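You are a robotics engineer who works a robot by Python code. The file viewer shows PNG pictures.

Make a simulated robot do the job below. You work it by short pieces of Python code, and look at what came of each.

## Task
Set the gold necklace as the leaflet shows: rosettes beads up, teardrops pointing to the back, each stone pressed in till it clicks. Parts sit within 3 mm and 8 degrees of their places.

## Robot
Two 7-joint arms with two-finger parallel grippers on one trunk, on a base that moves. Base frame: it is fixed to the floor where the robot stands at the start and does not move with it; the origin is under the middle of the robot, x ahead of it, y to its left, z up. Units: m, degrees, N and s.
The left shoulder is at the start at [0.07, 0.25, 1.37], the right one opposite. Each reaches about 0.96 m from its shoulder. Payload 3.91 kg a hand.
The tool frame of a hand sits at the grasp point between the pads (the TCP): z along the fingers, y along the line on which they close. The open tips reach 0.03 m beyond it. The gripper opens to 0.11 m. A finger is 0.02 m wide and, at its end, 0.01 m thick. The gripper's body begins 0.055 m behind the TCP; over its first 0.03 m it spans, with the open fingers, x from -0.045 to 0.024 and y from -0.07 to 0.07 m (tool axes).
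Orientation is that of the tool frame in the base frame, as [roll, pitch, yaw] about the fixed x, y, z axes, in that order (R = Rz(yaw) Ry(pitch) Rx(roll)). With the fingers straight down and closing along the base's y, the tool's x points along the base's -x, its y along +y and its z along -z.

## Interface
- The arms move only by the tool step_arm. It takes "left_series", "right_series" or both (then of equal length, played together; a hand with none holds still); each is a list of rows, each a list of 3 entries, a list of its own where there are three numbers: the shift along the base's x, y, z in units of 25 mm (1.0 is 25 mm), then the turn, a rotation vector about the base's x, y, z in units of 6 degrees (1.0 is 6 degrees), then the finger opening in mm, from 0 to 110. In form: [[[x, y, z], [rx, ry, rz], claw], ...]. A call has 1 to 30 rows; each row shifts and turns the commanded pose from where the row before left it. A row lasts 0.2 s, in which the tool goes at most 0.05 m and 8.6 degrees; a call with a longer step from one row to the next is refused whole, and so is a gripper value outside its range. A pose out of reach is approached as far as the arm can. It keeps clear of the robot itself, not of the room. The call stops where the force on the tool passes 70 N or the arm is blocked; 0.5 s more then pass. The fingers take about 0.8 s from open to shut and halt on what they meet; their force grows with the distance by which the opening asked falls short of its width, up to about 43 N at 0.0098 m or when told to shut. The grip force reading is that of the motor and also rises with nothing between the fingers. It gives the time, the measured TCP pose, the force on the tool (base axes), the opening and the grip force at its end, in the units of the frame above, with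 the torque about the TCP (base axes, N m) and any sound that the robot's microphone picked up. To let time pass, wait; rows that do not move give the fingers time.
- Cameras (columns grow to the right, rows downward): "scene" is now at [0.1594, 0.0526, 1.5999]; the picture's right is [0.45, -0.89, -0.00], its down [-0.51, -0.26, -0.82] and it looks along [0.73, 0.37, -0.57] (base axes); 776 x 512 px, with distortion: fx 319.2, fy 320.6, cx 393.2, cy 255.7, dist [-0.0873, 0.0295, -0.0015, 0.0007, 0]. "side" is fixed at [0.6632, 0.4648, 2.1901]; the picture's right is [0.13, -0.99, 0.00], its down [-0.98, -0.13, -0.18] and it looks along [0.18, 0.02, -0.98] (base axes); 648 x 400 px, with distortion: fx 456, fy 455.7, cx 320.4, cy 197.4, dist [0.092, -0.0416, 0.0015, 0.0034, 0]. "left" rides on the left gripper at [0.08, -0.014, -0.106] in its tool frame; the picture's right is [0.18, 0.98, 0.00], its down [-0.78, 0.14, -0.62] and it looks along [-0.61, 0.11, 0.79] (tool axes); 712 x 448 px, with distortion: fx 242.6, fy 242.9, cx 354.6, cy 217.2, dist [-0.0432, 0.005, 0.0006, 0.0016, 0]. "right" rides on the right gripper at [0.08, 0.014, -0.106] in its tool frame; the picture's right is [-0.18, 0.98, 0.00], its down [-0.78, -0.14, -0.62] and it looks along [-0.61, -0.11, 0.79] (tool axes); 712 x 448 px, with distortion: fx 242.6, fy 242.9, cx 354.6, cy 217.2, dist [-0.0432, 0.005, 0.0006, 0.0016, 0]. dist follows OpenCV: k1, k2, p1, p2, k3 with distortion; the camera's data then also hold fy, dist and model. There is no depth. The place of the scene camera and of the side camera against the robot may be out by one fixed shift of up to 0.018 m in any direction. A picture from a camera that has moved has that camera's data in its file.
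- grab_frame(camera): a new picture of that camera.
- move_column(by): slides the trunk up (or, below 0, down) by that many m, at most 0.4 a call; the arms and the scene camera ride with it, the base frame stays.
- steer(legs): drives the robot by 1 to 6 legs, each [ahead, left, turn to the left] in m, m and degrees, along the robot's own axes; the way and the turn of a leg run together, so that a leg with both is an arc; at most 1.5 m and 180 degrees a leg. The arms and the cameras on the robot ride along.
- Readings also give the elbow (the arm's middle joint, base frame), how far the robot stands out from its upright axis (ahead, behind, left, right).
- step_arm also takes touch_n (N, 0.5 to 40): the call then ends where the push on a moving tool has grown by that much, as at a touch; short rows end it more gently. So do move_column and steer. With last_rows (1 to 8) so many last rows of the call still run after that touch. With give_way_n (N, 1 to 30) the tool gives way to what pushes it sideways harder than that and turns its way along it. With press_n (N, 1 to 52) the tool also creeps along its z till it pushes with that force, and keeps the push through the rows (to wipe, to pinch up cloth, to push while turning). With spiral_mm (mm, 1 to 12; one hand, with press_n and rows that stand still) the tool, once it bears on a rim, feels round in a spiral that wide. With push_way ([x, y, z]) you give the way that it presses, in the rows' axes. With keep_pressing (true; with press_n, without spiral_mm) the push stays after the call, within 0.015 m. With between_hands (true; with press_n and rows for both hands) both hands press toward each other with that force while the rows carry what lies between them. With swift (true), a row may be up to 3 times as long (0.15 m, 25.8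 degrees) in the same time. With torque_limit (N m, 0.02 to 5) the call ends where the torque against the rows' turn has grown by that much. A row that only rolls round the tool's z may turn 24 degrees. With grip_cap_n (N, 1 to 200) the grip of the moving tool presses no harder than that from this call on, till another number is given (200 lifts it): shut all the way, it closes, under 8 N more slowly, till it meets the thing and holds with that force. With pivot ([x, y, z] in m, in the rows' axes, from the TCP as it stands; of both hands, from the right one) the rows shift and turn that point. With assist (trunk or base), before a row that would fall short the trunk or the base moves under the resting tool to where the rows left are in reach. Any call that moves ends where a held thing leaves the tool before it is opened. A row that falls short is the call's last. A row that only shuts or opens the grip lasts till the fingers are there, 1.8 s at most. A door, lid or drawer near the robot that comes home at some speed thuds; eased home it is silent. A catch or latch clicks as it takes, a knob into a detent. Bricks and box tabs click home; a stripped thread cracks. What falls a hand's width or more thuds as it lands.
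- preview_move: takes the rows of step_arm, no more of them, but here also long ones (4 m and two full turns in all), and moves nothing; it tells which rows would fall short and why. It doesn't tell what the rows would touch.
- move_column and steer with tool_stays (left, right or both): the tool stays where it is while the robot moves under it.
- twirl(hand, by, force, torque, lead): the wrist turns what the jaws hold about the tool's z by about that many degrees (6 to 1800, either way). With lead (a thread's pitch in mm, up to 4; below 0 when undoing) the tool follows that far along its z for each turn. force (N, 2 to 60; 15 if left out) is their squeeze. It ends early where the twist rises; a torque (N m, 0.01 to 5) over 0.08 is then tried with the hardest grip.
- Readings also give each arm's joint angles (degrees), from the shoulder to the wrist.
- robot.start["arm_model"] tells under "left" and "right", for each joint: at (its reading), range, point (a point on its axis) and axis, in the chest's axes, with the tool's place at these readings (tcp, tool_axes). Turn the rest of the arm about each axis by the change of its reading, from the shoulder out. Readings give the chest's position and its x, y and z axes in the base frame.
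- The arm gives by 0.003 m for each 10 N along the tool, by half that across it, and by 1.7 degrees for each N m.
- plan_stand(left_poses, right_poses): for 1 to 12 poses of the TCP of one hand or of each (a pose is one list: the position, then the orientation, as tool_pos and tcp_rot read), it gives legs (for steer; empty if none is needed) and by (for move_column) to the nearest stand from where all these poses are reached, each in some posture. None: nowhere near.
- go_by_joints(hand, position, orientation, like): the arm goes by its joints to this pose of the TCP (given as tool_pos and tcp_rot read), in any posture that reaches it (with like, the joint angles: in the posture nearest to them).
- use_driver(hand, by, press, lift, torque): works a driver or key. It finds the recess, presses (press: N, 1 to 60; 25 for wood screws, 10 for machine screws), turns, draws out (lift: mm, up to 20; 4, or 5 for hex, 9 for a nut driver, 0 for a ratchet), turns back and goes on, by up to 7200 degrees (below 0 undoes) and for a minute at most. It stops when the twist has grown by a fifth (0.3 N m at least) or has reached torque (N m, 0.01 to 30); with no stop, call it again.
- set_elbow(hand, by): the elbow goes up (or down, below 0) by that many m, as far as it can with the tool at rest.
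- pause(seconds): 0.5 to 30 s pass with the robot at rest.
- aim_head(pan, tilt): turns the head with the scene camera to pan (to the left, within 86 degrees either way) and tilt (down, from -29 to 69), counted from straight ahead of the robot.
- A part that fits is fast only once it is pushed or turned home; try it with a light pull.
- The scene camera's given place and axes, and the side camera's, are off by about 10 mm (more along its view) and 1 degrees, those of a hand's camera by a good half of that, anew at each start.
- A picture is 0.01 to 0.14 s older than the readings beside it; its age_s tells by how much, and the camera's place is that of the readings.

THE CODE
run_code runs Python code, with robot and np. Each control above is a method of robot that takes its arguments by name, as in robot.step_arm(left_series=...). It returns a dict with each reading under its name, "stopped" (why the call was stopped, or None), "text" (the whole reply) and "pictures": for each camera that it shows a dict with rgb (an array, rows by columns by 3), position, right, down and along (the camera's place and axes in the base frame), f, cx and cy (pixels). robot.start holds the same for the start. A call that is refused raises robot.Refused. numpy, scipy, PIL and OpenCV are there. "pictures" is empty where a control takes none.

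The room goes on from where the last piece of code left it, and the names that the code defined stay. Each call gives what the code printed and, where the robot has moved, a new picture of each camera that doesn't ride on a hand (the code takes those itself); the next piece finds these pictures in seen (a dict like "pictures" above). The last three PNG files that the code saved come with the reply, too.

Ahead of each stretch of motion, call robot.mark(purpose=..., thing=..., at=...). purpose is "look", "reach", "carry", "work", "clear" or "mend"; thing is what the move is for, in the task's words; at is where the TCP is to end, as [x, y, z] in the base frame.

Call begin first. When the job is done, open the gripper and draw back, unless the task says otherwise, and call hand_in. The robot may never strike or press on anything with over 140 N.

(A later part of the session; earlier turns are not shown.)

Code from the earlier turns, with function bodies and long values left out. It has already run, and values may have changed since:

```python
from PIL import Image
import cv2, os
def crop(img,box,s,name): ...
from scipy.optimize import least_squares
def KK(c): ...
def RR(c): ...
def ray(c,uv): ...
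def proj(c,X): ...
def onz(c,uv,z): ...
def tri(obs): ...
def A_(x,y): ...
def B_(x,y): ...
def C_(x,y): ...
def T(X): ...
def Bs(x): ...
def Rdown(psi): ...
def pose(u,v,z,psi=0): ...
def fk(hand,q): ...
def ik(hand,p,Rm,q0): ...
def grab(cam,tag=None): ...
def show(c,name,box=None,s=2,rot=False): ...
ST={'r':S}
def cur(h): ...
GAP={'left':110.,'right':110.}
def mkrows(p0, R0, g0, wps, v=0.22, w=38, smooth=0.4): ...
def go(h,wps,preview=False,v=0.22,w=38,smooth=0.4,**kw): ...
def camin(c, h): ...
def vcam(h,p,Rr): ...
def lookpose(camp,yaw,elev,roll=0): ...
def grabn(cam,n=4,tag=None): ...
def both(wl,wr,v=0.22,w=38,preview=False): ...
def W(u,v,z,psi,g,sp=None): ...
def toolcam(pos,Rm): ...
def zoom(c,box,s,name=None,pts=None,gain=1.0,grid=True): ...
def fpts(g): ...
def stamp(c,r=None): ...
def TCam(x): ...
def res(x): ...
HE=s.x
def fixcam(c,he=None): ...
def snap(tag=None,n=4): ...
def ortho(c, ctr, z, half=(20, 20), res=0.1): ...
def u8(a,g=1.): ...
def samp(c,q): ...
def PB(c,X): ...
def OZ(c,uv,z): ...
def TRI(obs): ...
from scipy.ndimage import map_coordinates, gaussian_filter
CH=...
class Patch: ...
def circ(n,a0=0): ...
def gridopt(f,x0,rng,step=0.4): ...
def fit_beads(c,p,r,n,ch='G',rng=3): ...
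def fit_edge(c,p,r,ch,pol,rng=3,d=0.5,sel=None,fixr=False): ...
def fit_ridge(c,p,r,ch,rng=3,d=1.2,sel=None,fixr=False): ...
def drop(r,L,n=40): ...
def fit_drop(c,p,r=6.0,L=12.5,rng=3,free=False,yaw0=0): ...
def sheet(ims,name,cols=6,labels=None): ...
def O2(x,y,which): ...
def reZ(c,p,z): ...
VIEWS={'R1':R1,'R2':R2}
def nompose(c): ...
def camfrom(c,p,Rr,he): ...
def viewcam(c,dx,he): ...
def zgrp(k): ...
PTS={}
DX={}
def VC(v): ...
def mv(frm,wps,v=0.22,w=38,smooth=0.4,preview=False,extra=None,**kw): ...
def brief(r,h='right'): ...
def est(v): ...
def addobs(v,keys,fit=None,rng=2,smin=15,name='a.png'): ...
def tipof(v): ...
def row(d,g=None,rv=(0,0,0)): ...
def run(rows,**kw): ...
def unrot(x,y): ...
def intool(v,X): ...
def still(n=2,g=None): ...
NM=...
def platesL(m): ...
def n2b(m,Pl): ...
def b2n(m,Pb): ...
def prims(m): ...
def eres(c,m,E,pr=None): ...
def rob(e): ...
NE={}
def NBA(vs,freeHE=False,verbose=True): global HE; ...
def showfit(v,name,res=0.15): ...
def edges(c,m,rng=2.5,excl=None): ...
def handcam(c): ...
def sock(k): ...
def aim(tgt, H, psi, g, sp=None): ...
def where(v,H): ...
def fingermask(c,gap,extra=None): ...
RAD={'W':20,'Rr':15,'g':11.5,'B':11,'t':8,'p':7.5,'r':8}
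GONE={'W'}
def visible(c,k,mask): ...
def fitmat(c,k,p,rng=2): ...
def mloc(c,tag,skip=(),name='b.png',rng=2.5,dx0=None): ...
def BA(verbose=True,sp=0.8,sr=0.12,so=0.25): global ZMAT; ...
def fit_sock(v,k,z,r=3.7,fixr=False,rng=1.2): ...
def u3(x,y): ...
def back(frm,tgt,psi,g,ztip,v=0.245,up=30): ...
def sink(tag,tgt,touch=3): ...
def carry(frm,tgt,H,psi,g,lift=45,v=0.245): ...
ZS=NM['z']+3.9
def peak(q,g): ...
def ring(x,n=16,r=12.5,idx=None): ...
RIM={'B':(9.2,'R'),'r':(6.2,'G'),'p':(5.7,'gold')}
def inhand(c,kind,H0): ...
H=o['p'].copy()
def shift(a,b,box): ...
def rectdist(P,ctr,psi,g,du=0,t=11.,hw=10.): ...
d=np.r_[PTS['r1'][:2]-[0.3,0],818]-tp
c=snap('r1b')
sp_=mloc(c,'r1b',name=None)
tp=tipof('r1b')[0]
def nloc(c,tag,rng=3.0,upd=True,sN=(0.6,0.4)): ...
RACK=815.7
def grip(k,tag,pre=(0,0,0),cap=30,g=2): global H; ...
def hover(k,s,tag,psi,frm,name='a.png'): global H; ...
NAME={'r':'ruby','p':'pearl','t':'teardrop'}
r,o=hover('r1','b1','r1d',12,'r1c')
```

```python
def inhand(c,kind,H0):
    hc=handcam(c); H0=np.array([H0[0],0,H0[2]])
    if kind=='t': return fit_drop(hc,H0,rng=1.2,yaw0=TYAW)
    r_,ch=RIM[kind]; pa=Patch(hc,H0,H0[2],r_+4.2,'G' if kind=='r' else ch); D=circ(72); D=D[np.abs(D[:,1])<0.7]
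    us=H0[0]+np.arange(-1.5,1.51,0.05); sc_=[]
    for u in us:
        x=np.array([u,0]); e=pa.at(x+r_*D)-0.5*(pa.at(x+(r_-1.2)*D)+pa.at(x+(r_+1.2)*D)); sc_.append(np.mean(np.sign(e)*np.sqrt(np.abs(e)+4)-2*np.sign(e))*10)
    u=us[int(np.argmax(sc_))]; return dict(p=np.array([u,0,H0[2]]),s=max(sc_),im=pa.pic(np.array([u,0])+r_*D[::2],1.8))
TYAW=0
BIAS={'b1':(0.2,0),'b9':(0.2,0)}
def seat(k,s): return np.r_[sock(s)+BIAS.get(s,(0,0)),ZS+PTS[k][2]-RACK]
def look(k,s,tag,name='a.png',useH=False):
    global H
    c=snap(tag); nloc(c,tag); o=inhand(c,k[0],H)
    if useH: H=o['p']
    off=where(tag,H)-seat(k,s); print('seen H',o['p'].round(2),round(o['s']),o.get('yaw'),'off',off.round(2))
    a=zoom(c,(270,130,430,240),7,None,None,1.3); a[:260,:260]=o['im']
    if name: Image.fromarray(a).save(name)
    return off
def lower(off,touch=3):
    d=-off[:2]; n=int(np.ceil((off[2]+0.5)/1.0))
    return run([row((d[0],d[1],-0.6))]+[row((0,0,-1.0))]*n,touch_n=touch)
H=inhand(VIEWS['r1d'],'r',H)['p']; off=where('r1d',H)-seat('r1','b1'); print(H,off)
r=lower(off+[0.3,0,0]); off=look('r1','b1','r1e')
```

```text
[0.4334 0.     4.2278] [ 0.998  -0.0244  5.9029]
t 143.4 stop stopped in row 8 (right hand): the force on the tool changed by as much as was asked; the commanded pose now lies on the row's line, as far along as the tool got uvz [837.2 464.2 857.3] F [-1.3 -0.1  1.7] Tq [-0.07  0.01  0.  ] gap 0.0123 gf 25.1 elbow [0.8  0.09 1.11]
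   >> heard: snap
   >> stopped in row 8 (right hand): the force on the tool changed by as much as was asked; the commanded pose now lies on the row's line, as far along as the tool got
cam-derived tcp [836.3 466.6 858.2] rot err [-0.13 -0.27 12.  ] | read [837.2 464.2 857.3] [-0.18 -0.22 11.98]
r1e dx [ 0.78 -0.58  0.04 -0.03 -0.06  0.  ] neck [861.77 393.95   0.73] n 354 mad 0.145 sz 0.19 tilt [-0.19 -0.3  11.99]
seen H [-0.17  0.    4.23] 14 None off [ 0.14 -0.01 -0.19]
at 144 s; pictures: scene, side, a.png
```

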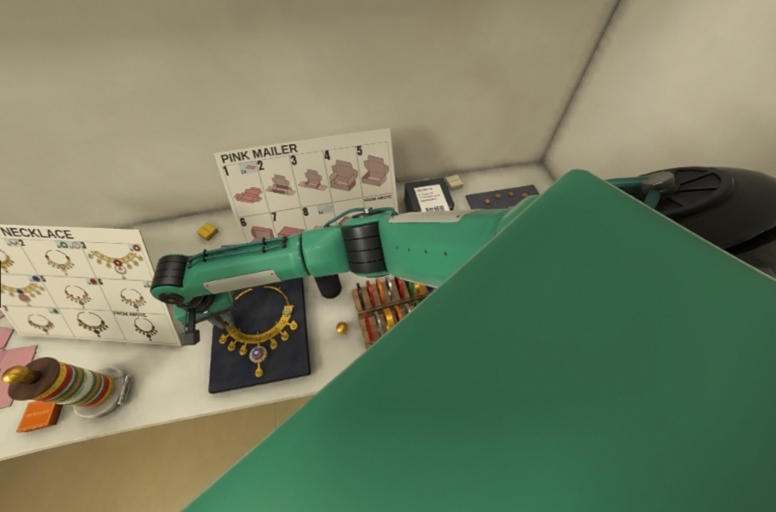

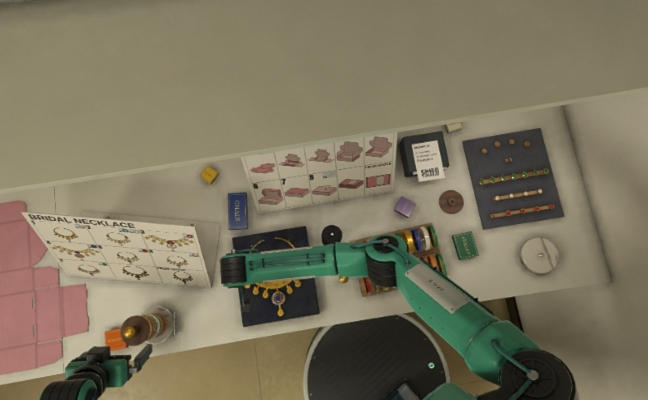

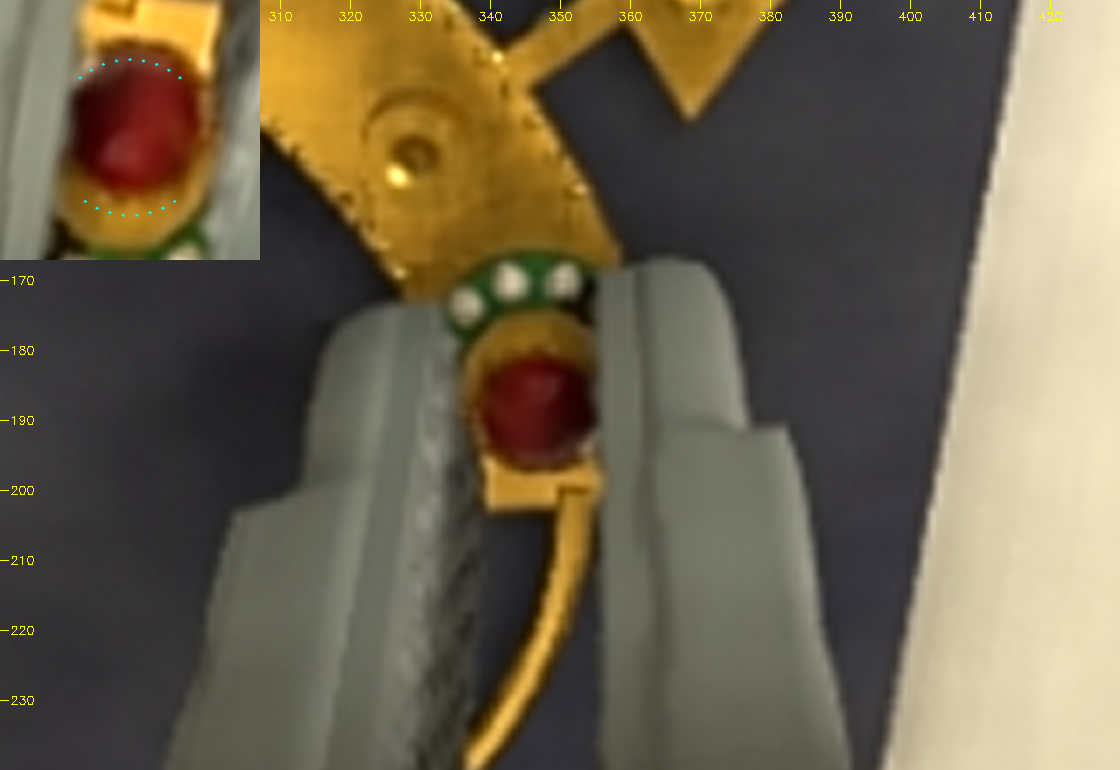

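```python
def goldshift(a,b):
    A=VIEWS[a]['f32']; B=VIEWS[b]['f32']; m=1-cv2.dilate(fingermask(VIEWS[a],VIEWS[a]['gap']*1000),np.ones((3,3),np.uint8))
    yy,xx=np.mgrid[:448,:712]; rr=np.hypot(xx-347,yy-184); m=(m*(rr>13)*(rr<50)).astype(np.uint8)
    gold=((A[...,0]>100)&(A[...,2]<0.55*A[...,0])).astype(np.uint8); m*=cv2.dilate(gold,np.ones((5,5),np.uint8))
    Ya=gaussian_filter(A.mean(-1),0.7); Yb=gaussian_filter(B.mean(-1),0.7); ii,jj=np.nonzero(m)
    def f(x): return (map_coordinates(Yb,[ii+x[1],jj+x[0]],order=1)*x[2]-Ya[ii,jj])
    return least_squares(f,[0.01,0.01,1.],loss='soft_l1',f_scale=4).x[:2]
def pull(k,s,tag,prev,F0,press=2.0,up=1.8):
    robot.mark(purpose="work",thing=NAME[k[0]],at=list(ST['r']['right_tool_pos']))
    un=max(F0,0)/2.5
    rows=([row((0,0,-press/2))]*2+still(1) if press else [])+[row((0,0,(press+un+up)/3))]*3+still(2)
    r=run(rows); c=snap(tag); VIEWS[tag]=c
    rise=(nompose(c)[0][2]-nompose(VIEWS[prev])[0][2])*1000; sh=goldshift(prev,tag)
    print('hand rose',rise.round(2),'necklace shift in picture',sh.round(2),'(a loose stone would give about %.1f px)'%(-0.8*up))
    return sh
sh=pull('r1','b1','r1f','r1e',1.7)
```

```text
t 145.2 stop None uvz [837.3 464.2 860.4] F [-0.6  0.6 -1.4] Tq [-0.04 -0.03  0.  ] gap 0.0123 gf 25.7 elbow [0.8  0.09 1.1 ]
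cam-derived tcp [837.1 464.2 859.9] rot err [-0.01 -0.28 12.03] | read [837.3 464.2 860.4] [-0.07 -0.31 11.98]
hand rose 2.4 necklace shift in picture [ 0.13 -0.02] (a loose stone would give about -1.4 px)
at 145 s; pictures: scene, side
```

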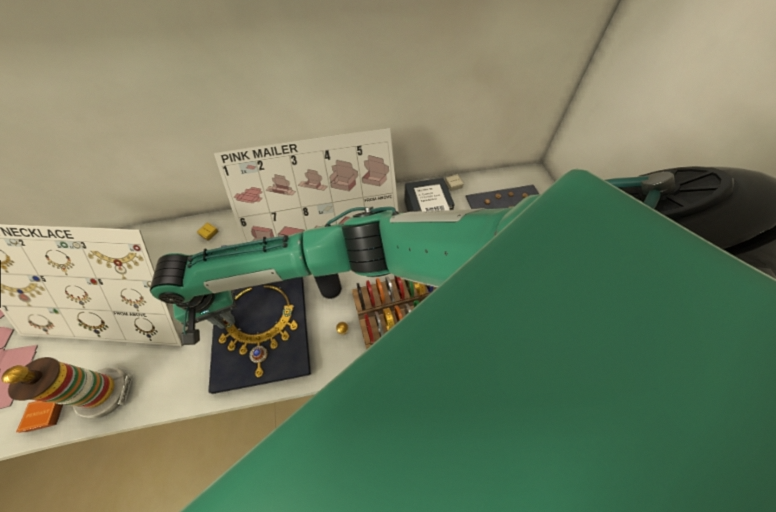

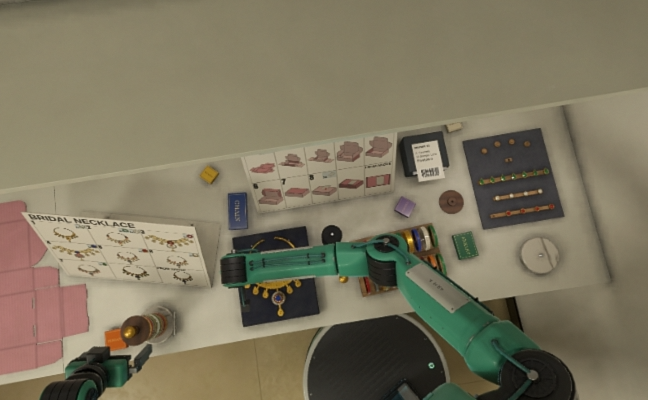

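```python
def release(k,down,g):
    robot.mark(purpose="clear",thing=NAME[k[0]],at=list(np.array(ST['r']['right_tool_pos'])+[0,0,.03]))
    r=run([row((0,0,-down/2))]*2+[row((0,0,0),g)]*3)
    c=snap(k+'z'); nloc(c,k+'z'); return r
def fetch(k,frm,psi=0,g=23,up=35,du=0):
    robot.mark(purpose="reach",thing=NAME[k[0]],at=list(Bs(np.r_[PTS[k][:2],846.5]/1000)))
    r=back(est(frm),PTS[k][:2]+du*np.array([np.cos(np.radians(psi)),np.sin(np.radians(psi))]),psi,g,828,up=up)
    c=snap(k+'a'); sp_=mloc(c,k+'a'); print(tipof(k+'a')[0],sp_.get(k)); zoom(c,(150,100,560,290),3.5,'a.png',gain=1.2); return sp_
release('r1',2.0,18)
sp_=fetch('r2','r1z')
```

```text
t 146.3 stop None uvz [837.8 464.2 859. ] F [-0.2 -0.1 -0.1] Tq [-0.02 -0.02 -0.03] gap 0.02 gf 0.1 elbow [0.8  0.1  1.11]
cam-derived tcp [837.4 463.2 857.8] rot err [ 0.04 -0.26 12.  ] | read [837.8 464.2 859. ] [-0.08 -0.21 11.88]
r1z dx [ 0.14  0.11 -0.31 -0.02 -0.08  0.  ] neck [861.69 393.89   0.74] n 360 mad 0.139 sz 0.18 tilt [-0.04 -0.31 11.95]
t 152.2 stop None uvz [ 888.3 -317.4  859.1] F [-0.5 -1.   0. ] Tq [0.03 0.   0.02] gap 0.0231 gf 0.0 elbow [ 0.76 -0.41  1.38]
cam-derived tcp [ 888.1 -315.4  859.5] rot err [ 0.15 -0.06  0.26] | read [ 888.3 -317.4  859.1] [ 0.1  -0.1   0.08]
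r2a dx [ 0.15  0.56  0.47 -0.02 -0.01  0.03] tilt [ 0.11 -0.09  0.21] {'p4': [-0.1, -0.0], 'r2': [0.0, -0.0], 'r4': [-0.0, 0.0], 'r5': [0.0, 0.0]}
[ 888.4058 -315.7862  829.7892] [ 888.884  -317.0375  821.3937]
at 152 s; pictures: scene, side, b.png, a.png
```

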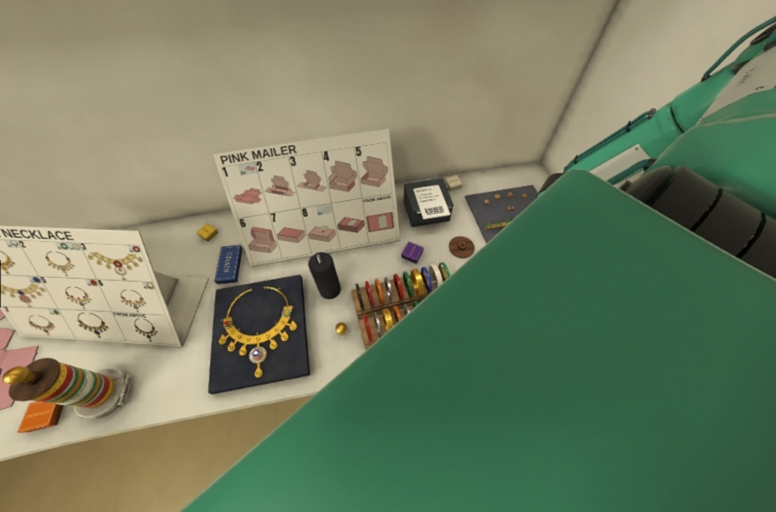

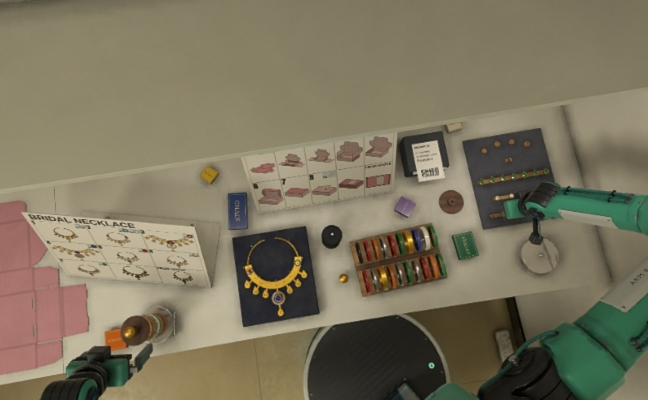

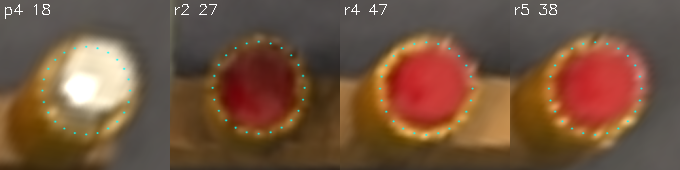

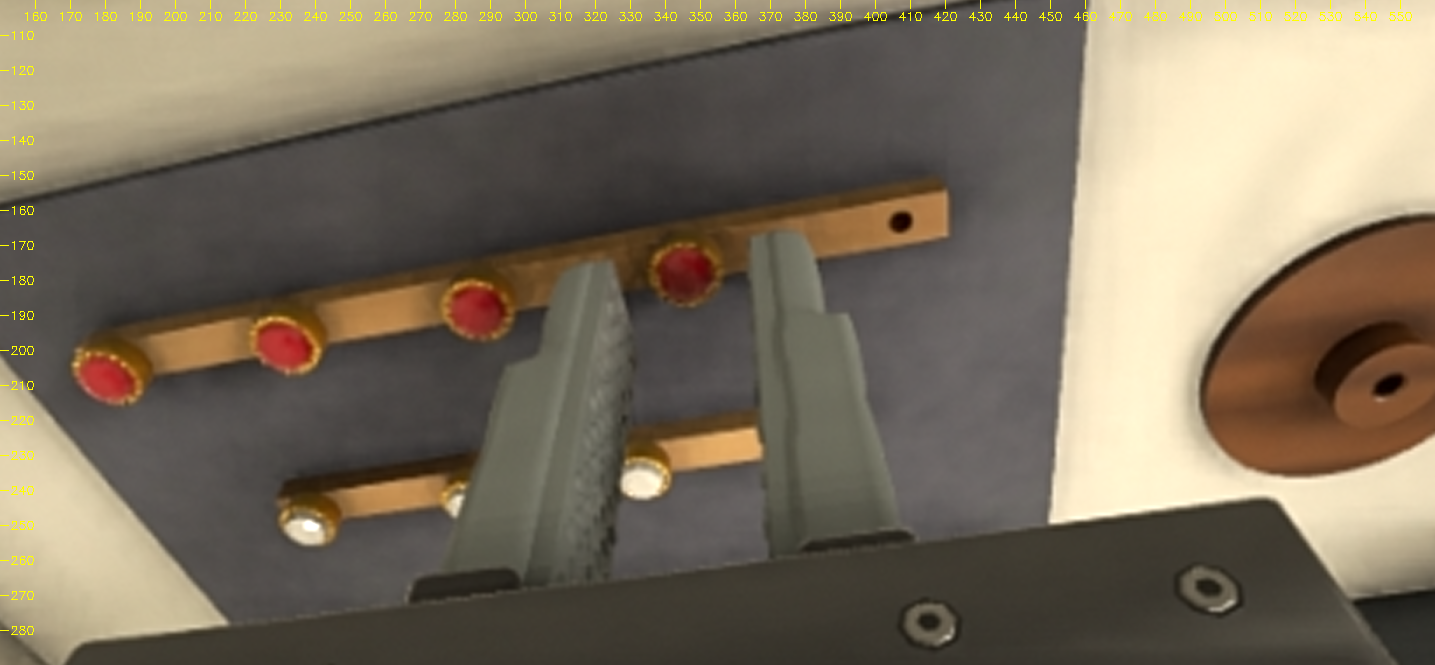

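```python
_fitmat=fitmat
def fitmat(c,k,p,rng=2):
    if k[0]=='h': return fit_edge(c,p,2.3,'R',-1,rng)
    return _fitmat(c,k,p,rng)
_zg=zgrp
def zgrp(k): return 'h' if k[0]=='h' else _zg(k)
RAD['h']=3.2
def hole(k): PTS['h'+k]=np.r_[PTS[k][:2],RACK]
hole('r1'); sp_=mloc(VIEWS['r2a'],'r2a',name=None)
def pick(k,du=0,psi=0):
    e=du*np.array([np.cos(np.radians(psi)),np.sin(np.radians(psi))])
    r=sink(k+'a',np.r_[PTS[k][:2]+e,RACK+0.9])
    c=snap(k+'b'); sp_=mloc(c,k+'b',name=None); tp=tipof(k+'b')[0]; off=tp-np.r_[PTS[k][:2]+e,RACK]; print('off at grip',off.round(2))
    assert np.abs(off[:2]).max()<2.0 and -0.5<off[2]<2.2
    n=np.array([-np.sin(np.radians(psi)),np.cos(np.radians(psi))]); lat=-(off[:2]@n)*n*0.8
    r,o=grip(k,k+'c',(lat[0],lat[1],np.clip(0.9-off[2],-1,1)*(abs(0.9-off[2])>0.3)))
    assert 0.0105<r['right_finger_gap']<0.015 and r['right_finger_force']>15
    exp=PTS[k][:2]-tipof(k+'c')[0][:2]; PICK[k]=exp@np.array([np.cos(np.radians(psi)),np.sin(np.radians(psi))]); hole(k); return r,o
PICK={}
r,o=pick('r2')
r,o=hover('r2','b9','r2d',-12,'r2c')
```

```text
r2a dx [ 0.22  0.53  0.44 -0.01 -0.01  0.01] tilt [ 0.11 -0.09  0.18] {'p4': [-0.1, -0.0], 'r2': [0.1, -0.0], 'r4': [-0.0, 0.0], 'r5': [0.0, 0.0], 'hr1': [-0.1, 0.0]}
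sink [  0.38  -1.21 -13.16]
t 153.6 stop None uvz [ 888.7 -318.4  844.2] F [ 0.   0.7 -0.2] Tq [-0.02 -0.02 -0.02] gap 0.0231 gf 0.1 elbow [ 0.75 -0.41  1.37]
cam-derived tcp [ 889.  -317.9  845.2] rot err [ 0.17 -0.08  0.16] | read [ 888.7 -318.4  844.2] [ 0.1  -0.1   0.08]
r2b dx [ 0.13  0.94  1.3  -0.01 -0.   -0.02] tilt [ 0.13 -0.09  0.11] {'r2': [0.1, -0.0], 'r4': [-0.0, 0.0], 'r5': [-0.0, 0.0], 'hr1': [-0.1, -0.0]}
off at grip [ 0.18 -0.09  0.28]
t 155.0 stop None uvz [ 888.8 -318.1  844.1] F [-0.1  0.4 -1.2] Tq [-0.05  0.   -0.02] gap 0.0126 gf 28.2 elbow [ 0.75 -0.41  1.37]
cam-derived tcp [ 889.  -316.9  845. ] rot err [0.2  0.15 0.18] | read [ 888.8 -318.1  844.1] [0.1  0.2  0.08]
r2c dx [ 0.19  0.54  1.38 -0.02 -0.   -0.  ] tilt [0.14 0.17 0.13] {'r4': [-0.0, 0.0], 'r5': [-0.0, 0.0], 'hr1': [-0.0, -0.0]}
tips [ 888.99 -316.85  815.95] expected [-0.14 -0.17] H [-0.14  0.    5.44] 17 None
t 160.9 stop None uvz [839.7 321.7 861.5] F [-0.2  0.3 -0.4] Tq [-0.   -0.01 -0.01] gap 0.0126 gf 28.1 elbow [ 0.81 -0.05  1.07]
cam-derived tcp [840.8 322.9 862.7] rot err [  0.24  -0.28 -11.88] | read [839.7 321.7 861.5] [  0.09  -0.11 -11.92]
r2d dx [-0.32  0.5  -0.04 -0.17 -0.01  0.02] neck [861.87 393.61   0.63] n 299 mad 0.105 sz 0.17 tilt [  0.    -0.22 -11.88]
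H [-0.99  0.    5.44] 9 None off [-0.46  0.81  5.28]
at 161 s; pictures: scene, side, a.png
```

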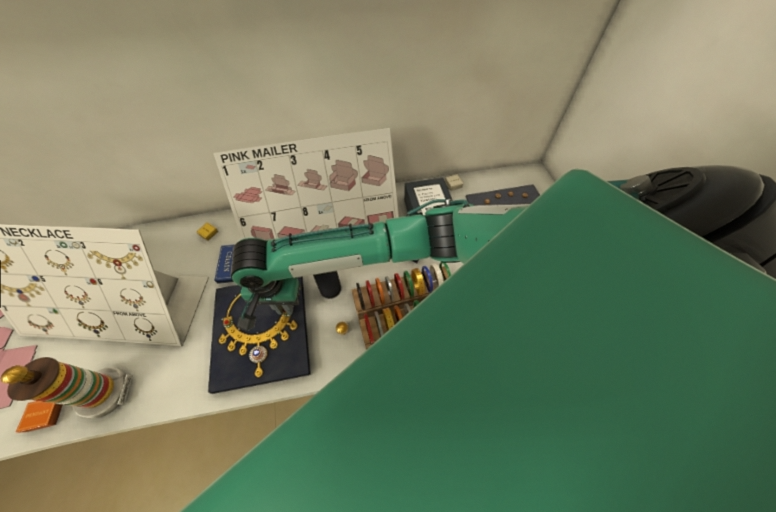

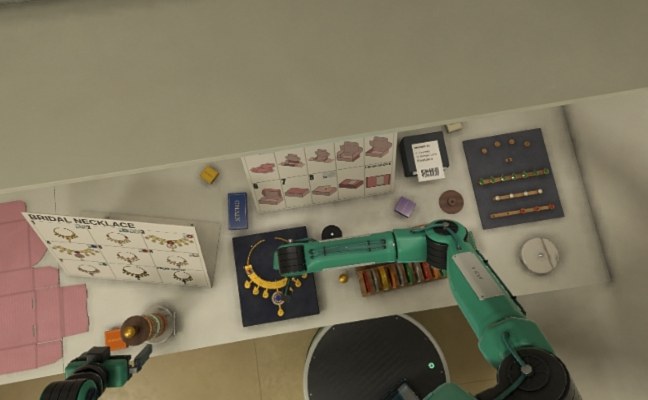

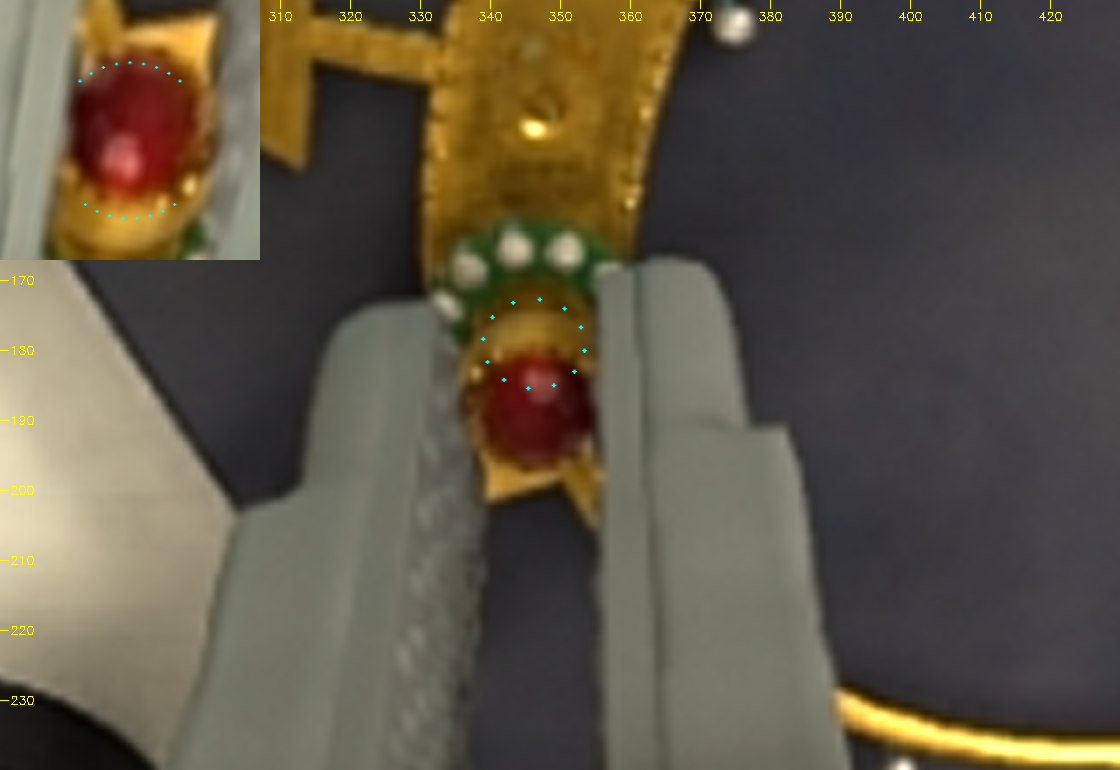

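```python
CH['gemr']=lambda a:100*a[...,1]/(a[...,0]+10); CH['gemp']=lambda a:-100*a[...,2]/(a[...,0]+10); CH['gemt']=lambda a:100*a[...,0]/(a[...,1]+10)
def gemedge(c,kind,H0):
    pa=Patch(handcam(c),np.array([H0[0],0]),H0[2],10.4,'gem'+kind); D=circ(72); D=D[D[:,0]<-0.75]; r_=5.2
    us=H0[0]+np.arange(-2.5,2.51,0.05); e=np.array([np.mean(pa.at(np.array([u,0])+(r_+0.9)*D)-pa.at(np.array([u,0])+(r_-0.9)*D)) for u in us])
    w=np.clip(e-0.6*e.max(),0,None); u=(us*w).sum()/w.sum(); return u,e.max(),pa.pic(np.array([u,0])+r_*D,1.8)
for v,h0 in (('r1c',[0.51,0,4.23]),('r1d',[0.51,0,4.23]),('r1e',[0.51,0,4.23]),('r2c',[-0.14,0,5.44]),('r2d',[-0.14,0,5.44])): print(v,np.round(gemedge(VIEWS[v],'r',h0)[:2],2))
REF={}
def inhand(c,kind,H0):
    if kind=='t': 
        o=fit_drop(handcam(c),np.array([H0[0],0,H0[2]]),rng=1.2,yaw0=TYAW); return o
    u,s_,im=gemedge(c,kind,H0); return dict(p=np.array([u+REF.get(kind,0),0,H0[2]]),s=s_,im=im)
```

```text
r1c [ 1.42 21.58]
r1d [ 0.53 42.85]
r1e [ 0.48 43.46]
r2c [ 0.87 23.12]
r2d [-0.51 38.6 ]
at 161 s; pictures: none, as the robot has not moved
```

```python
REF['r']=0.15
def grip(k,tag,pre=(0,0,0),cap=30,g=2):
    global H
    r=run([row(pre,GAP['right']-4),row((0,0,0),g),row((0,0,0),g),row((0,0,0),g)],grip_cap_n=cap)
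    c=snap(tag); GONE.add(k); mloc(c,tag,name=None); tp,tl=tipof(tag); h=PTS[k][2]-tp[2]; a=np.radians(tl[2])
    exp=PTS[k][:2]-tp[:2]; H=np.array([exp@[np.cos(a),np.sin(a)],0,h]); print('tips',tp.round(2),'H',H.round(2)); return r,None
def hover(k,s,tag,psi,frm,name='a.png'):
    global H
    st=seat(k,s); robot.mark(purpose="carry",thing=NAME[k[0]],at=list(Bs(np.r_[st[:2],st[2]-H[2]+30]/1000)))
    r=carry(est(frm),st+[0,0,7.5],H,psi,GAP['right']); assert r['stopped'] is None
    c=snap(tag); nloc(c,tag); o=inhand(c,k[0],H); print('H at grip',H.round(2),'seen',o['p'].round(2),round(o['s']),o.get('yaw'))
    assert abs(o['p'][0]-H[0])<1.3
    H=(H+o['p'])/2; off=where(tag,H)-seat(k,s); print('off',off.round(2))
    a=zoom(c,(270,130,430,240),7,None,PB(VC(tag),np.c_[sock(s)+4.8*circ(12),np.full(12,ZS)]),1.3); a[:260,:260]=o['im']; Image.fromarray(a).save(name); return off
H=np.array([-0.25,0,5.44]); off=where('r2d',H)-seat('r2','b9'); print(off)
r=lower(off+[0.3,0,0]); off=look('r2','b9','r2e')
```

```text
[0.0588 0.6623 5.2801]
t 162.6 stop None uvz [839.2 321.6 855.7] F [ 0.7 -0.4 -0.8] Tq [0.03 0.02 0.  ] gap 0.0126 gf 27.3 elbow [ 0.81 -0.05  1.07]
   >> heard: snap
cam-derived tcp [839.6 323.  857.7] rot err [  0.05  -0.21 -11.9 ] | read [839.2 321.6 855.7] [  0.1   -0.01 -11.92]
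r2e dx [ 0.09 -0.05  0.27 -0.15 -0.04  0.02] neck [861.82 393.64   0.36] n 282 mad 0.1 sz 0.17 tilt [ -0.07  -0.16 -11.89]
seen H [-0.32  0.    5.44] 36 None off [-0.04 -0.05  0.19]
at 163 s; pictures: scene, side, a.png
```

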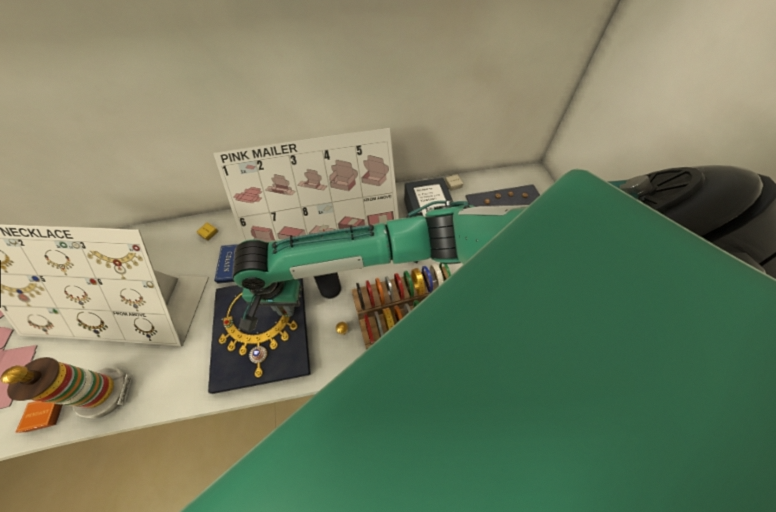

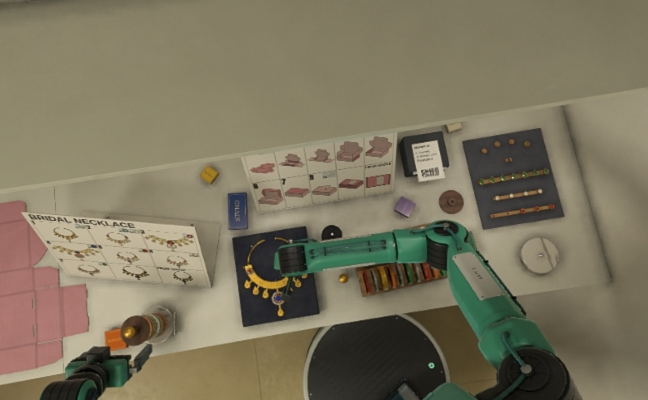

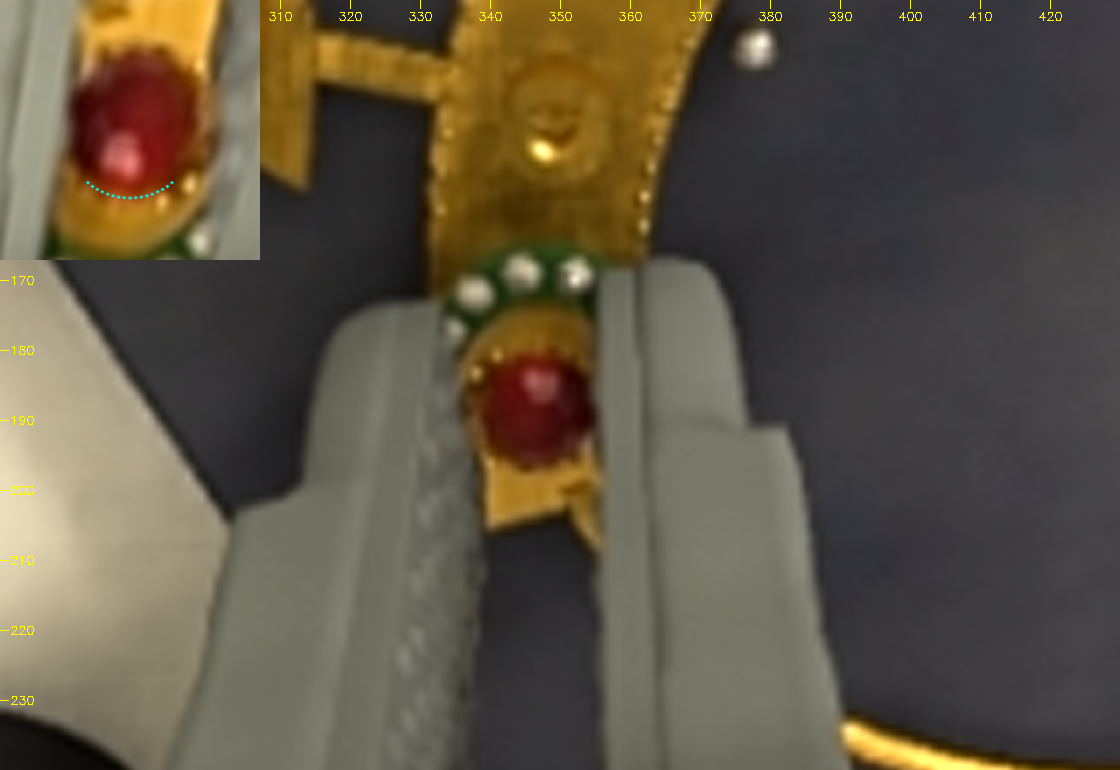

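```python
def finish(k,s,prev,g=17.5):
    F0=T(ST['r']['right_force'])[2]; press=float(np.clip((7-F0)/2.5,0,3.0))
    sh=pull(k,s,k+'f',prev,F0,press=press,up=1.4)
    assert np.linalg.norm(sh)<0.55, 'stone may be loose'
    release(k,1.6,g); DONE.append(s)
DONE=['M','b1']
finish('r2','b9','r2e')
sp_=fetch('r3','r2z',up=45)
```

```text
t 164.3 stop None uvz [839.8 321.6 858.6] F [ 0.8 -0.5 -0.8] Tq [-0.01 -0.01 -0.02] gap 0.0126 gf 27.4 elbow [ 0.81 -0.05  1.07]
cam-derived tcp [839.6 323.3 858.3] rot err [ -0.24  -0.23 -11.88] | read [839.8 321.6 858.6] [ -0.32  -0.17 -11.92]
hand rose 1.77 necklace shift in picture [ 0.01 -0.  ] (a loose stone would give about -1.1 px)
t 165.6 stop None uvz [840.2 322.2 857. ] F [-0.6  0.2 -0.3] Tq [ 0.   -0.05 -0.02] gap 0.0176 gf 0.0 elbow [ 0.81 -0.05  1.07]
cam-derived tcp [840.3 322.3 856.3] rot err [ -0.38  -0.26 -12.36] | read [840.2 322.2 857. ] [ -0.42  -0.16 -12.42]
r2z dx [-0.24  0.29 -0.16 -0.14 -0.01 -0.  ] neck [861.95 393.47   0.5 ] n 285 mad 0.107 sz 0.16 tilt [ -0.54  -0.23 -12.39]
t 171.5 stop None uvz [ 889.4 -360.1  858.9] F [-0.3  0.3  0.1] Tq [-0.01  0.    0.  ] gap 0.0225 gf 0.2 elbow [ 0.75 -0.41  1.39]
cam-derived tcp [ 889.4 -359.3  858.8] rot err [0.47 0.29 0.29] | read [ 889.4 -360.1  858.9] [0.4  0.3  0.18]
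r3a dx [-0.44  0.34  0.53 -0.03  0.02  0.03] tilt [0.41 0.31 0.26] {'p1': [0.1, 0.0], 'r3': [0.1, -0.0], 'r5': [-0.1, 0.1], 'hr1': [-0.0, -0.0], 'hr2': [-0.0, -0.0]}
[ 888.8247 -359.1123  829.3728] [ 889.2448 -359.1961  821.3937]
at 171 s; pictures: scene, side, b.png, a.png
```

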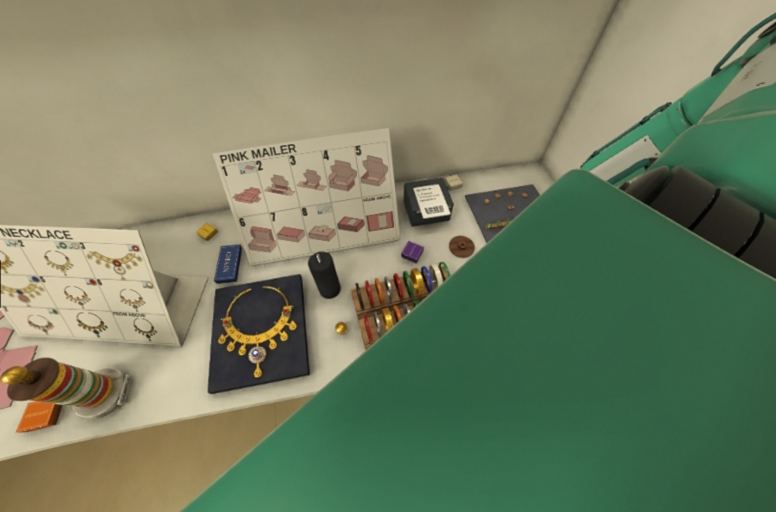

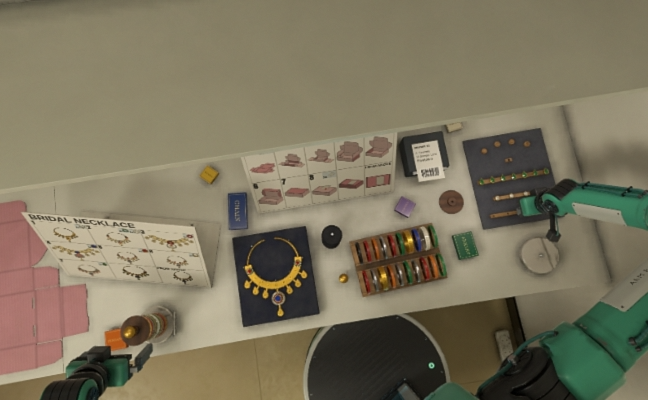

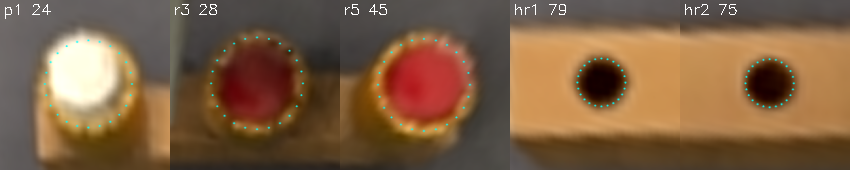

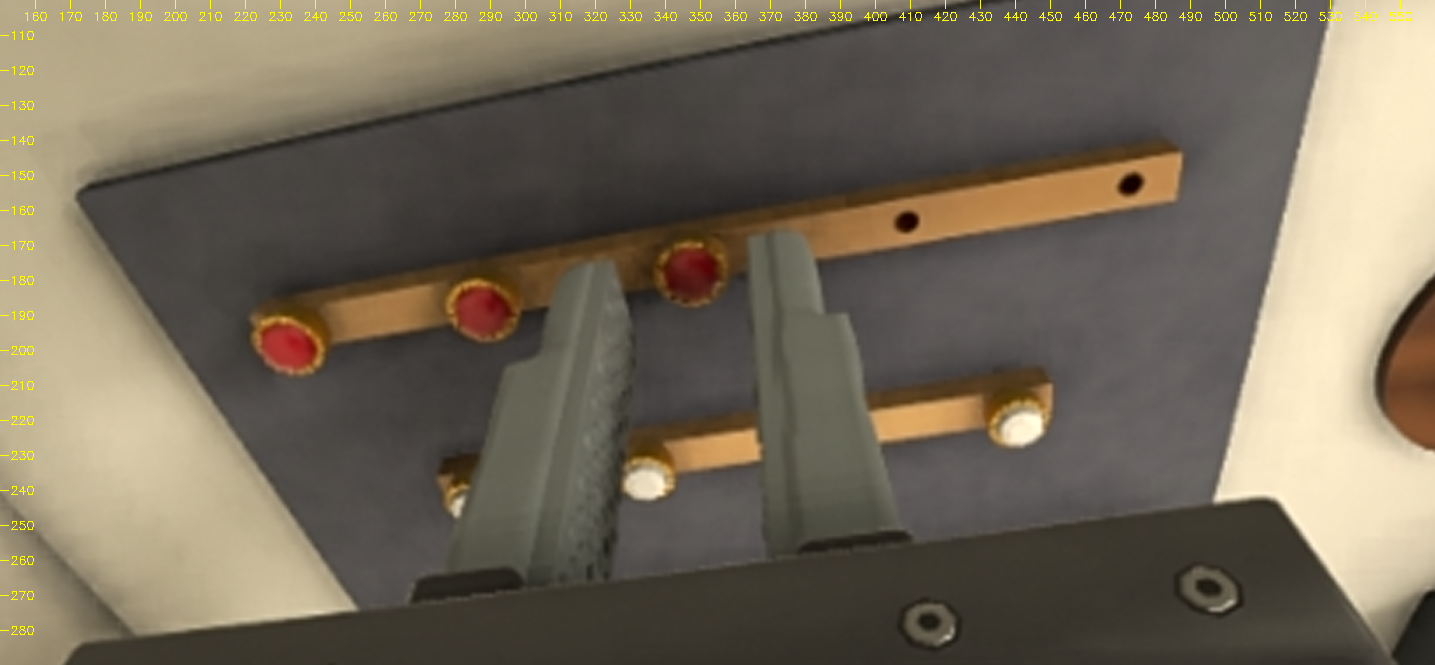

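```python
def setstone(k,s,psi,du=0,ppsi=0):
    pick(k,du,ppsi)
    off=hover(k,s,k+'d',psi,k+'c',name='b.png')
    assert np.abs(off[:2]).max()<3.0 and off[2]>4.2
    r=lower(off+[0.3,0,0]); off=look(k,s,k+'e'); return r,off
r,off=setstone('r3','b3',25)
```

```text
sink [  0.35  -0.07 -12.77]
t 172.8 stop None uvz [ 888.7 -360.5  845.5] F [-0.2  0.2  0.4] Tq [-0.02  0.03  0.01] gap 0.0225 gf 0.0 elbow [ 0.75 -0.41  1.38]
cam-derived tcp [ 889.4 -360.6  846. ] rot err [0.4  0.24 0.33] | read [ 888.7 -360.5  845.5] [0.4  0.4  0.18]
r3b dx [ 0.01  0.74  0.18 -0.02  0.03  0.03] tilt [0.38 0.35 0.29] {'p1': [0.1, 0.1], 'r5': [-0.0, 0.0], 'hr1': [0.1, -0.1], 'hr2': [-0.1, -0.0]}
off at grip [-0.33 -0.4   0.22]
t 174.2 stop None uvz [ 889.1 -360.1  845.7] F [ 0.8 -0.1  0.5] Tq [0.01 0.01 0.  ] gap 0.0127 gf 25.6 elbow [ 0.76 -0.41  1.38]
cam-derived tcp [ 888.3 -359.9  845.6] rot err [ 0.21 -0.02  0.32] | read [ 889.1 -360.1  845.7] [0.3  0.   0.28]
r3c dx [ 0.22  0.88  0.7  -0.02  0.02  0.03] tilt [0.24 0.01 0.33] {'p1': [0.1, 0.1], 'r5': [-0.1, 0.0], 'hr1': [0.1, -0.1], 'hr2': [-0.1, -0.0]}
tips [ 888.91 -359.    816.35] H [0.27 0.   5.05]
t 180.8 stop None uvz [800.8 434.9 863.2] F [-1.5  2.  -0.7] Tq [ 0.05  0.02 -0.02] gap 0.0127 gf 25.9 elbow [0.8  0.06 1.09]
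cam-derived tcp [800.4 436.9 863.1] rot err [ 0.29  0.27 24.81] | read [800.8 434.9 863.2] [ 0.35  0.28 24.68]
r3d dx [ 0.79  0.18  0.83 -0.04 -0.04  0.01] neck [861.51 393.37   0.57] n 306 mad 0.113 sz 0.13 tilt [ 0.28  0.24 24.76]
H at grip [0.27 0.   5.05] seen [0.38 0.   5.05] 40 None
off [ 1.02 -0.41  6.84]
t 182.9 stop stopped in row 8 (right hand): the force on the tool changed by as much as was asked; the commanded pose now lies on the row's line, as far along as the tool got uvz [799.3 437.7 859. ] F [ 0.2  0.3 -1.1] Tq [-0.02 -0.    0.02] gap 0.0127 gf 25.5 elbow [0.79 0.07 1.08]
   >> stopped in row 8 (right hand): the force on the tool changed by as much as was asked; the commanded pose now lies on the row's line, as far along as the tool got
cam-derived tcp [799.5 438.1 858.7] rot err [ 0.22  0.29 24.79] | read [799.3 437.7 859. ] [ 0.13  0.34 24.88]
r3e dx [ 0.65 -1.04  0.37  0.01 -0.02 -0.05] neck [861.14 393.95   0.94] n 299 mad 0.115 sz 0.13 tilt [ 0.18  0.29 24.79]
seen H [0.4  0.   5.05] 35 None off [0.34 0.08 2.06]
at 183 s; pictures: scene, side, b.png, a.png
```

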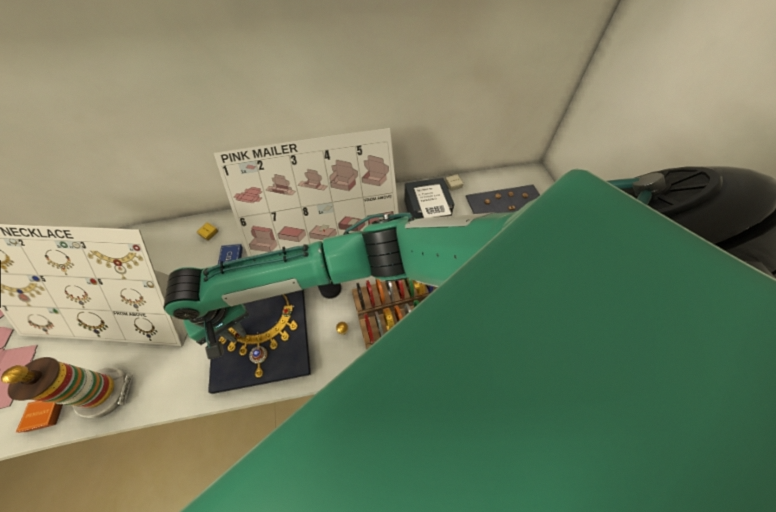

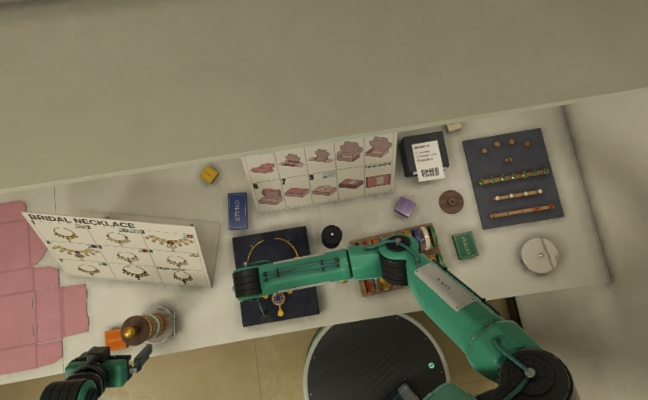

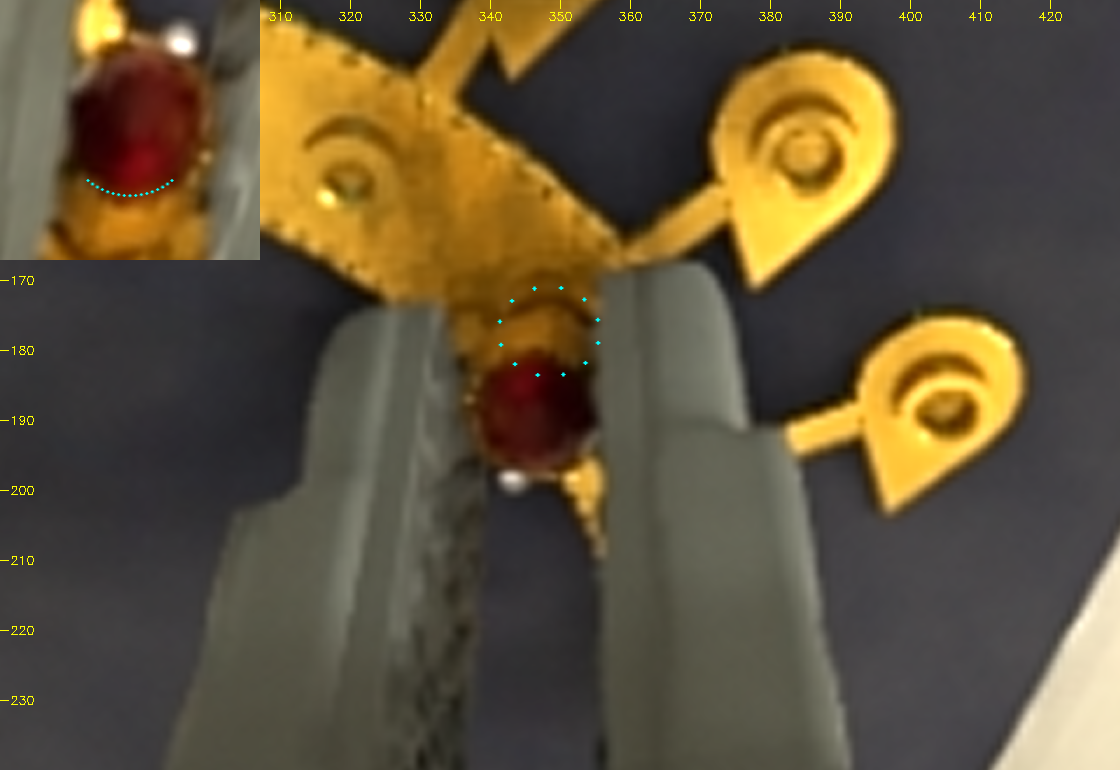

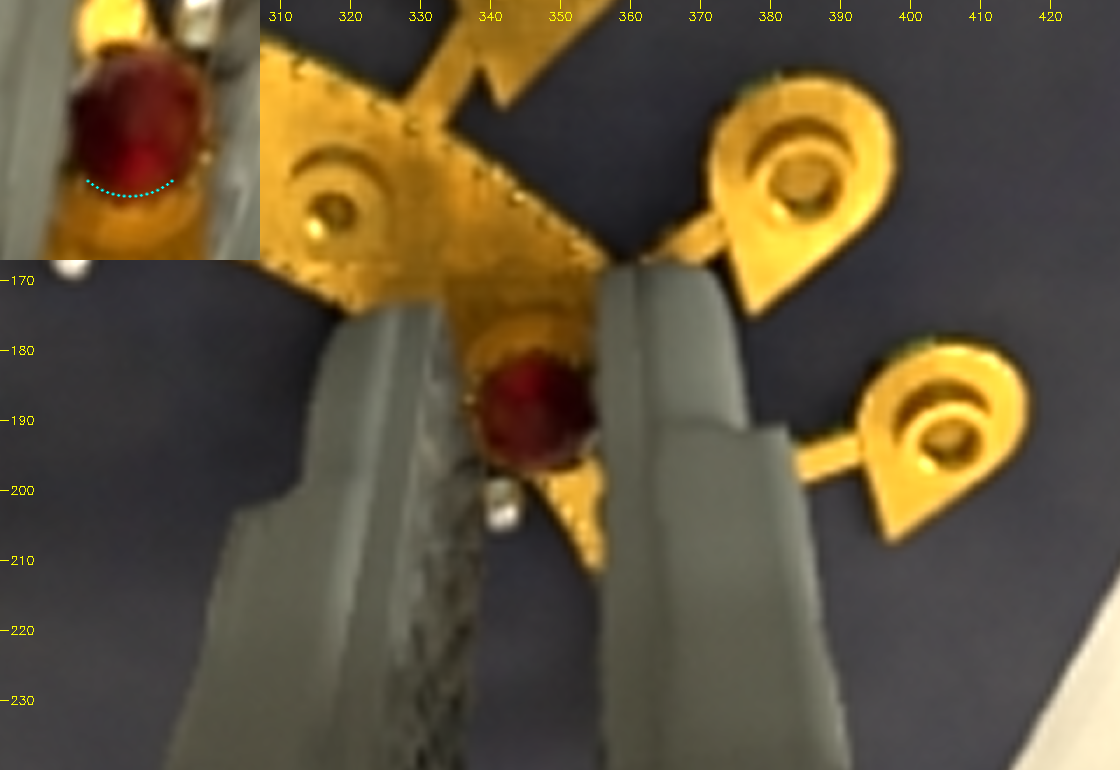

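```python
def pressin(k,s,off,tag,F=10,touch=16):
    robot.mark(purpose="work",thing=NAME[k[0]],at=list(np.array(ST['r']['right_tool_pos'])-[0,0,off[2]/1000]))
    dz=off[2]+F/2.5; n=int(np.ceil(dz/1.0)); d=-off[:2]*0.7
    r=run([row((d[0],d[1],-dz/n))]+[row((0,0,-dz/n))]*(n-1)+still(1),touch_n=touch); off=look(k,s,tag); return r,off
r,off=pressin('r3','b3',off,'r3g')
```

```text
t 184.6 stop None uvz [798.5 436.4 856.5] F [ 1.7 -0.8  7. ] Tq [-0.07 -0.01 -0.04] gap 0.0126 gf 25.2 elbow [0.79 0.07 1.08]
   >> heard: snap
cam-derived tcp [798.7 437.4 856.9] rot err [ 0.29  0.14 24.86] | read [798.5 436.4 856.5] [ 0.25  0.26 24.88]
r3g dx [ 0.95 -0.03  0.37 -0.01 -0.04  0.02] neck [860.61 393.97   0.86] n 288 mad 0.107 sz 0.12 tilt [ 0.25  0.16 24.89]
seen H [0.34 0.   5.05] 31 None off [ 0.38  0.09 -0.08]
at 185 s; pictures: scene, side, a.png
```

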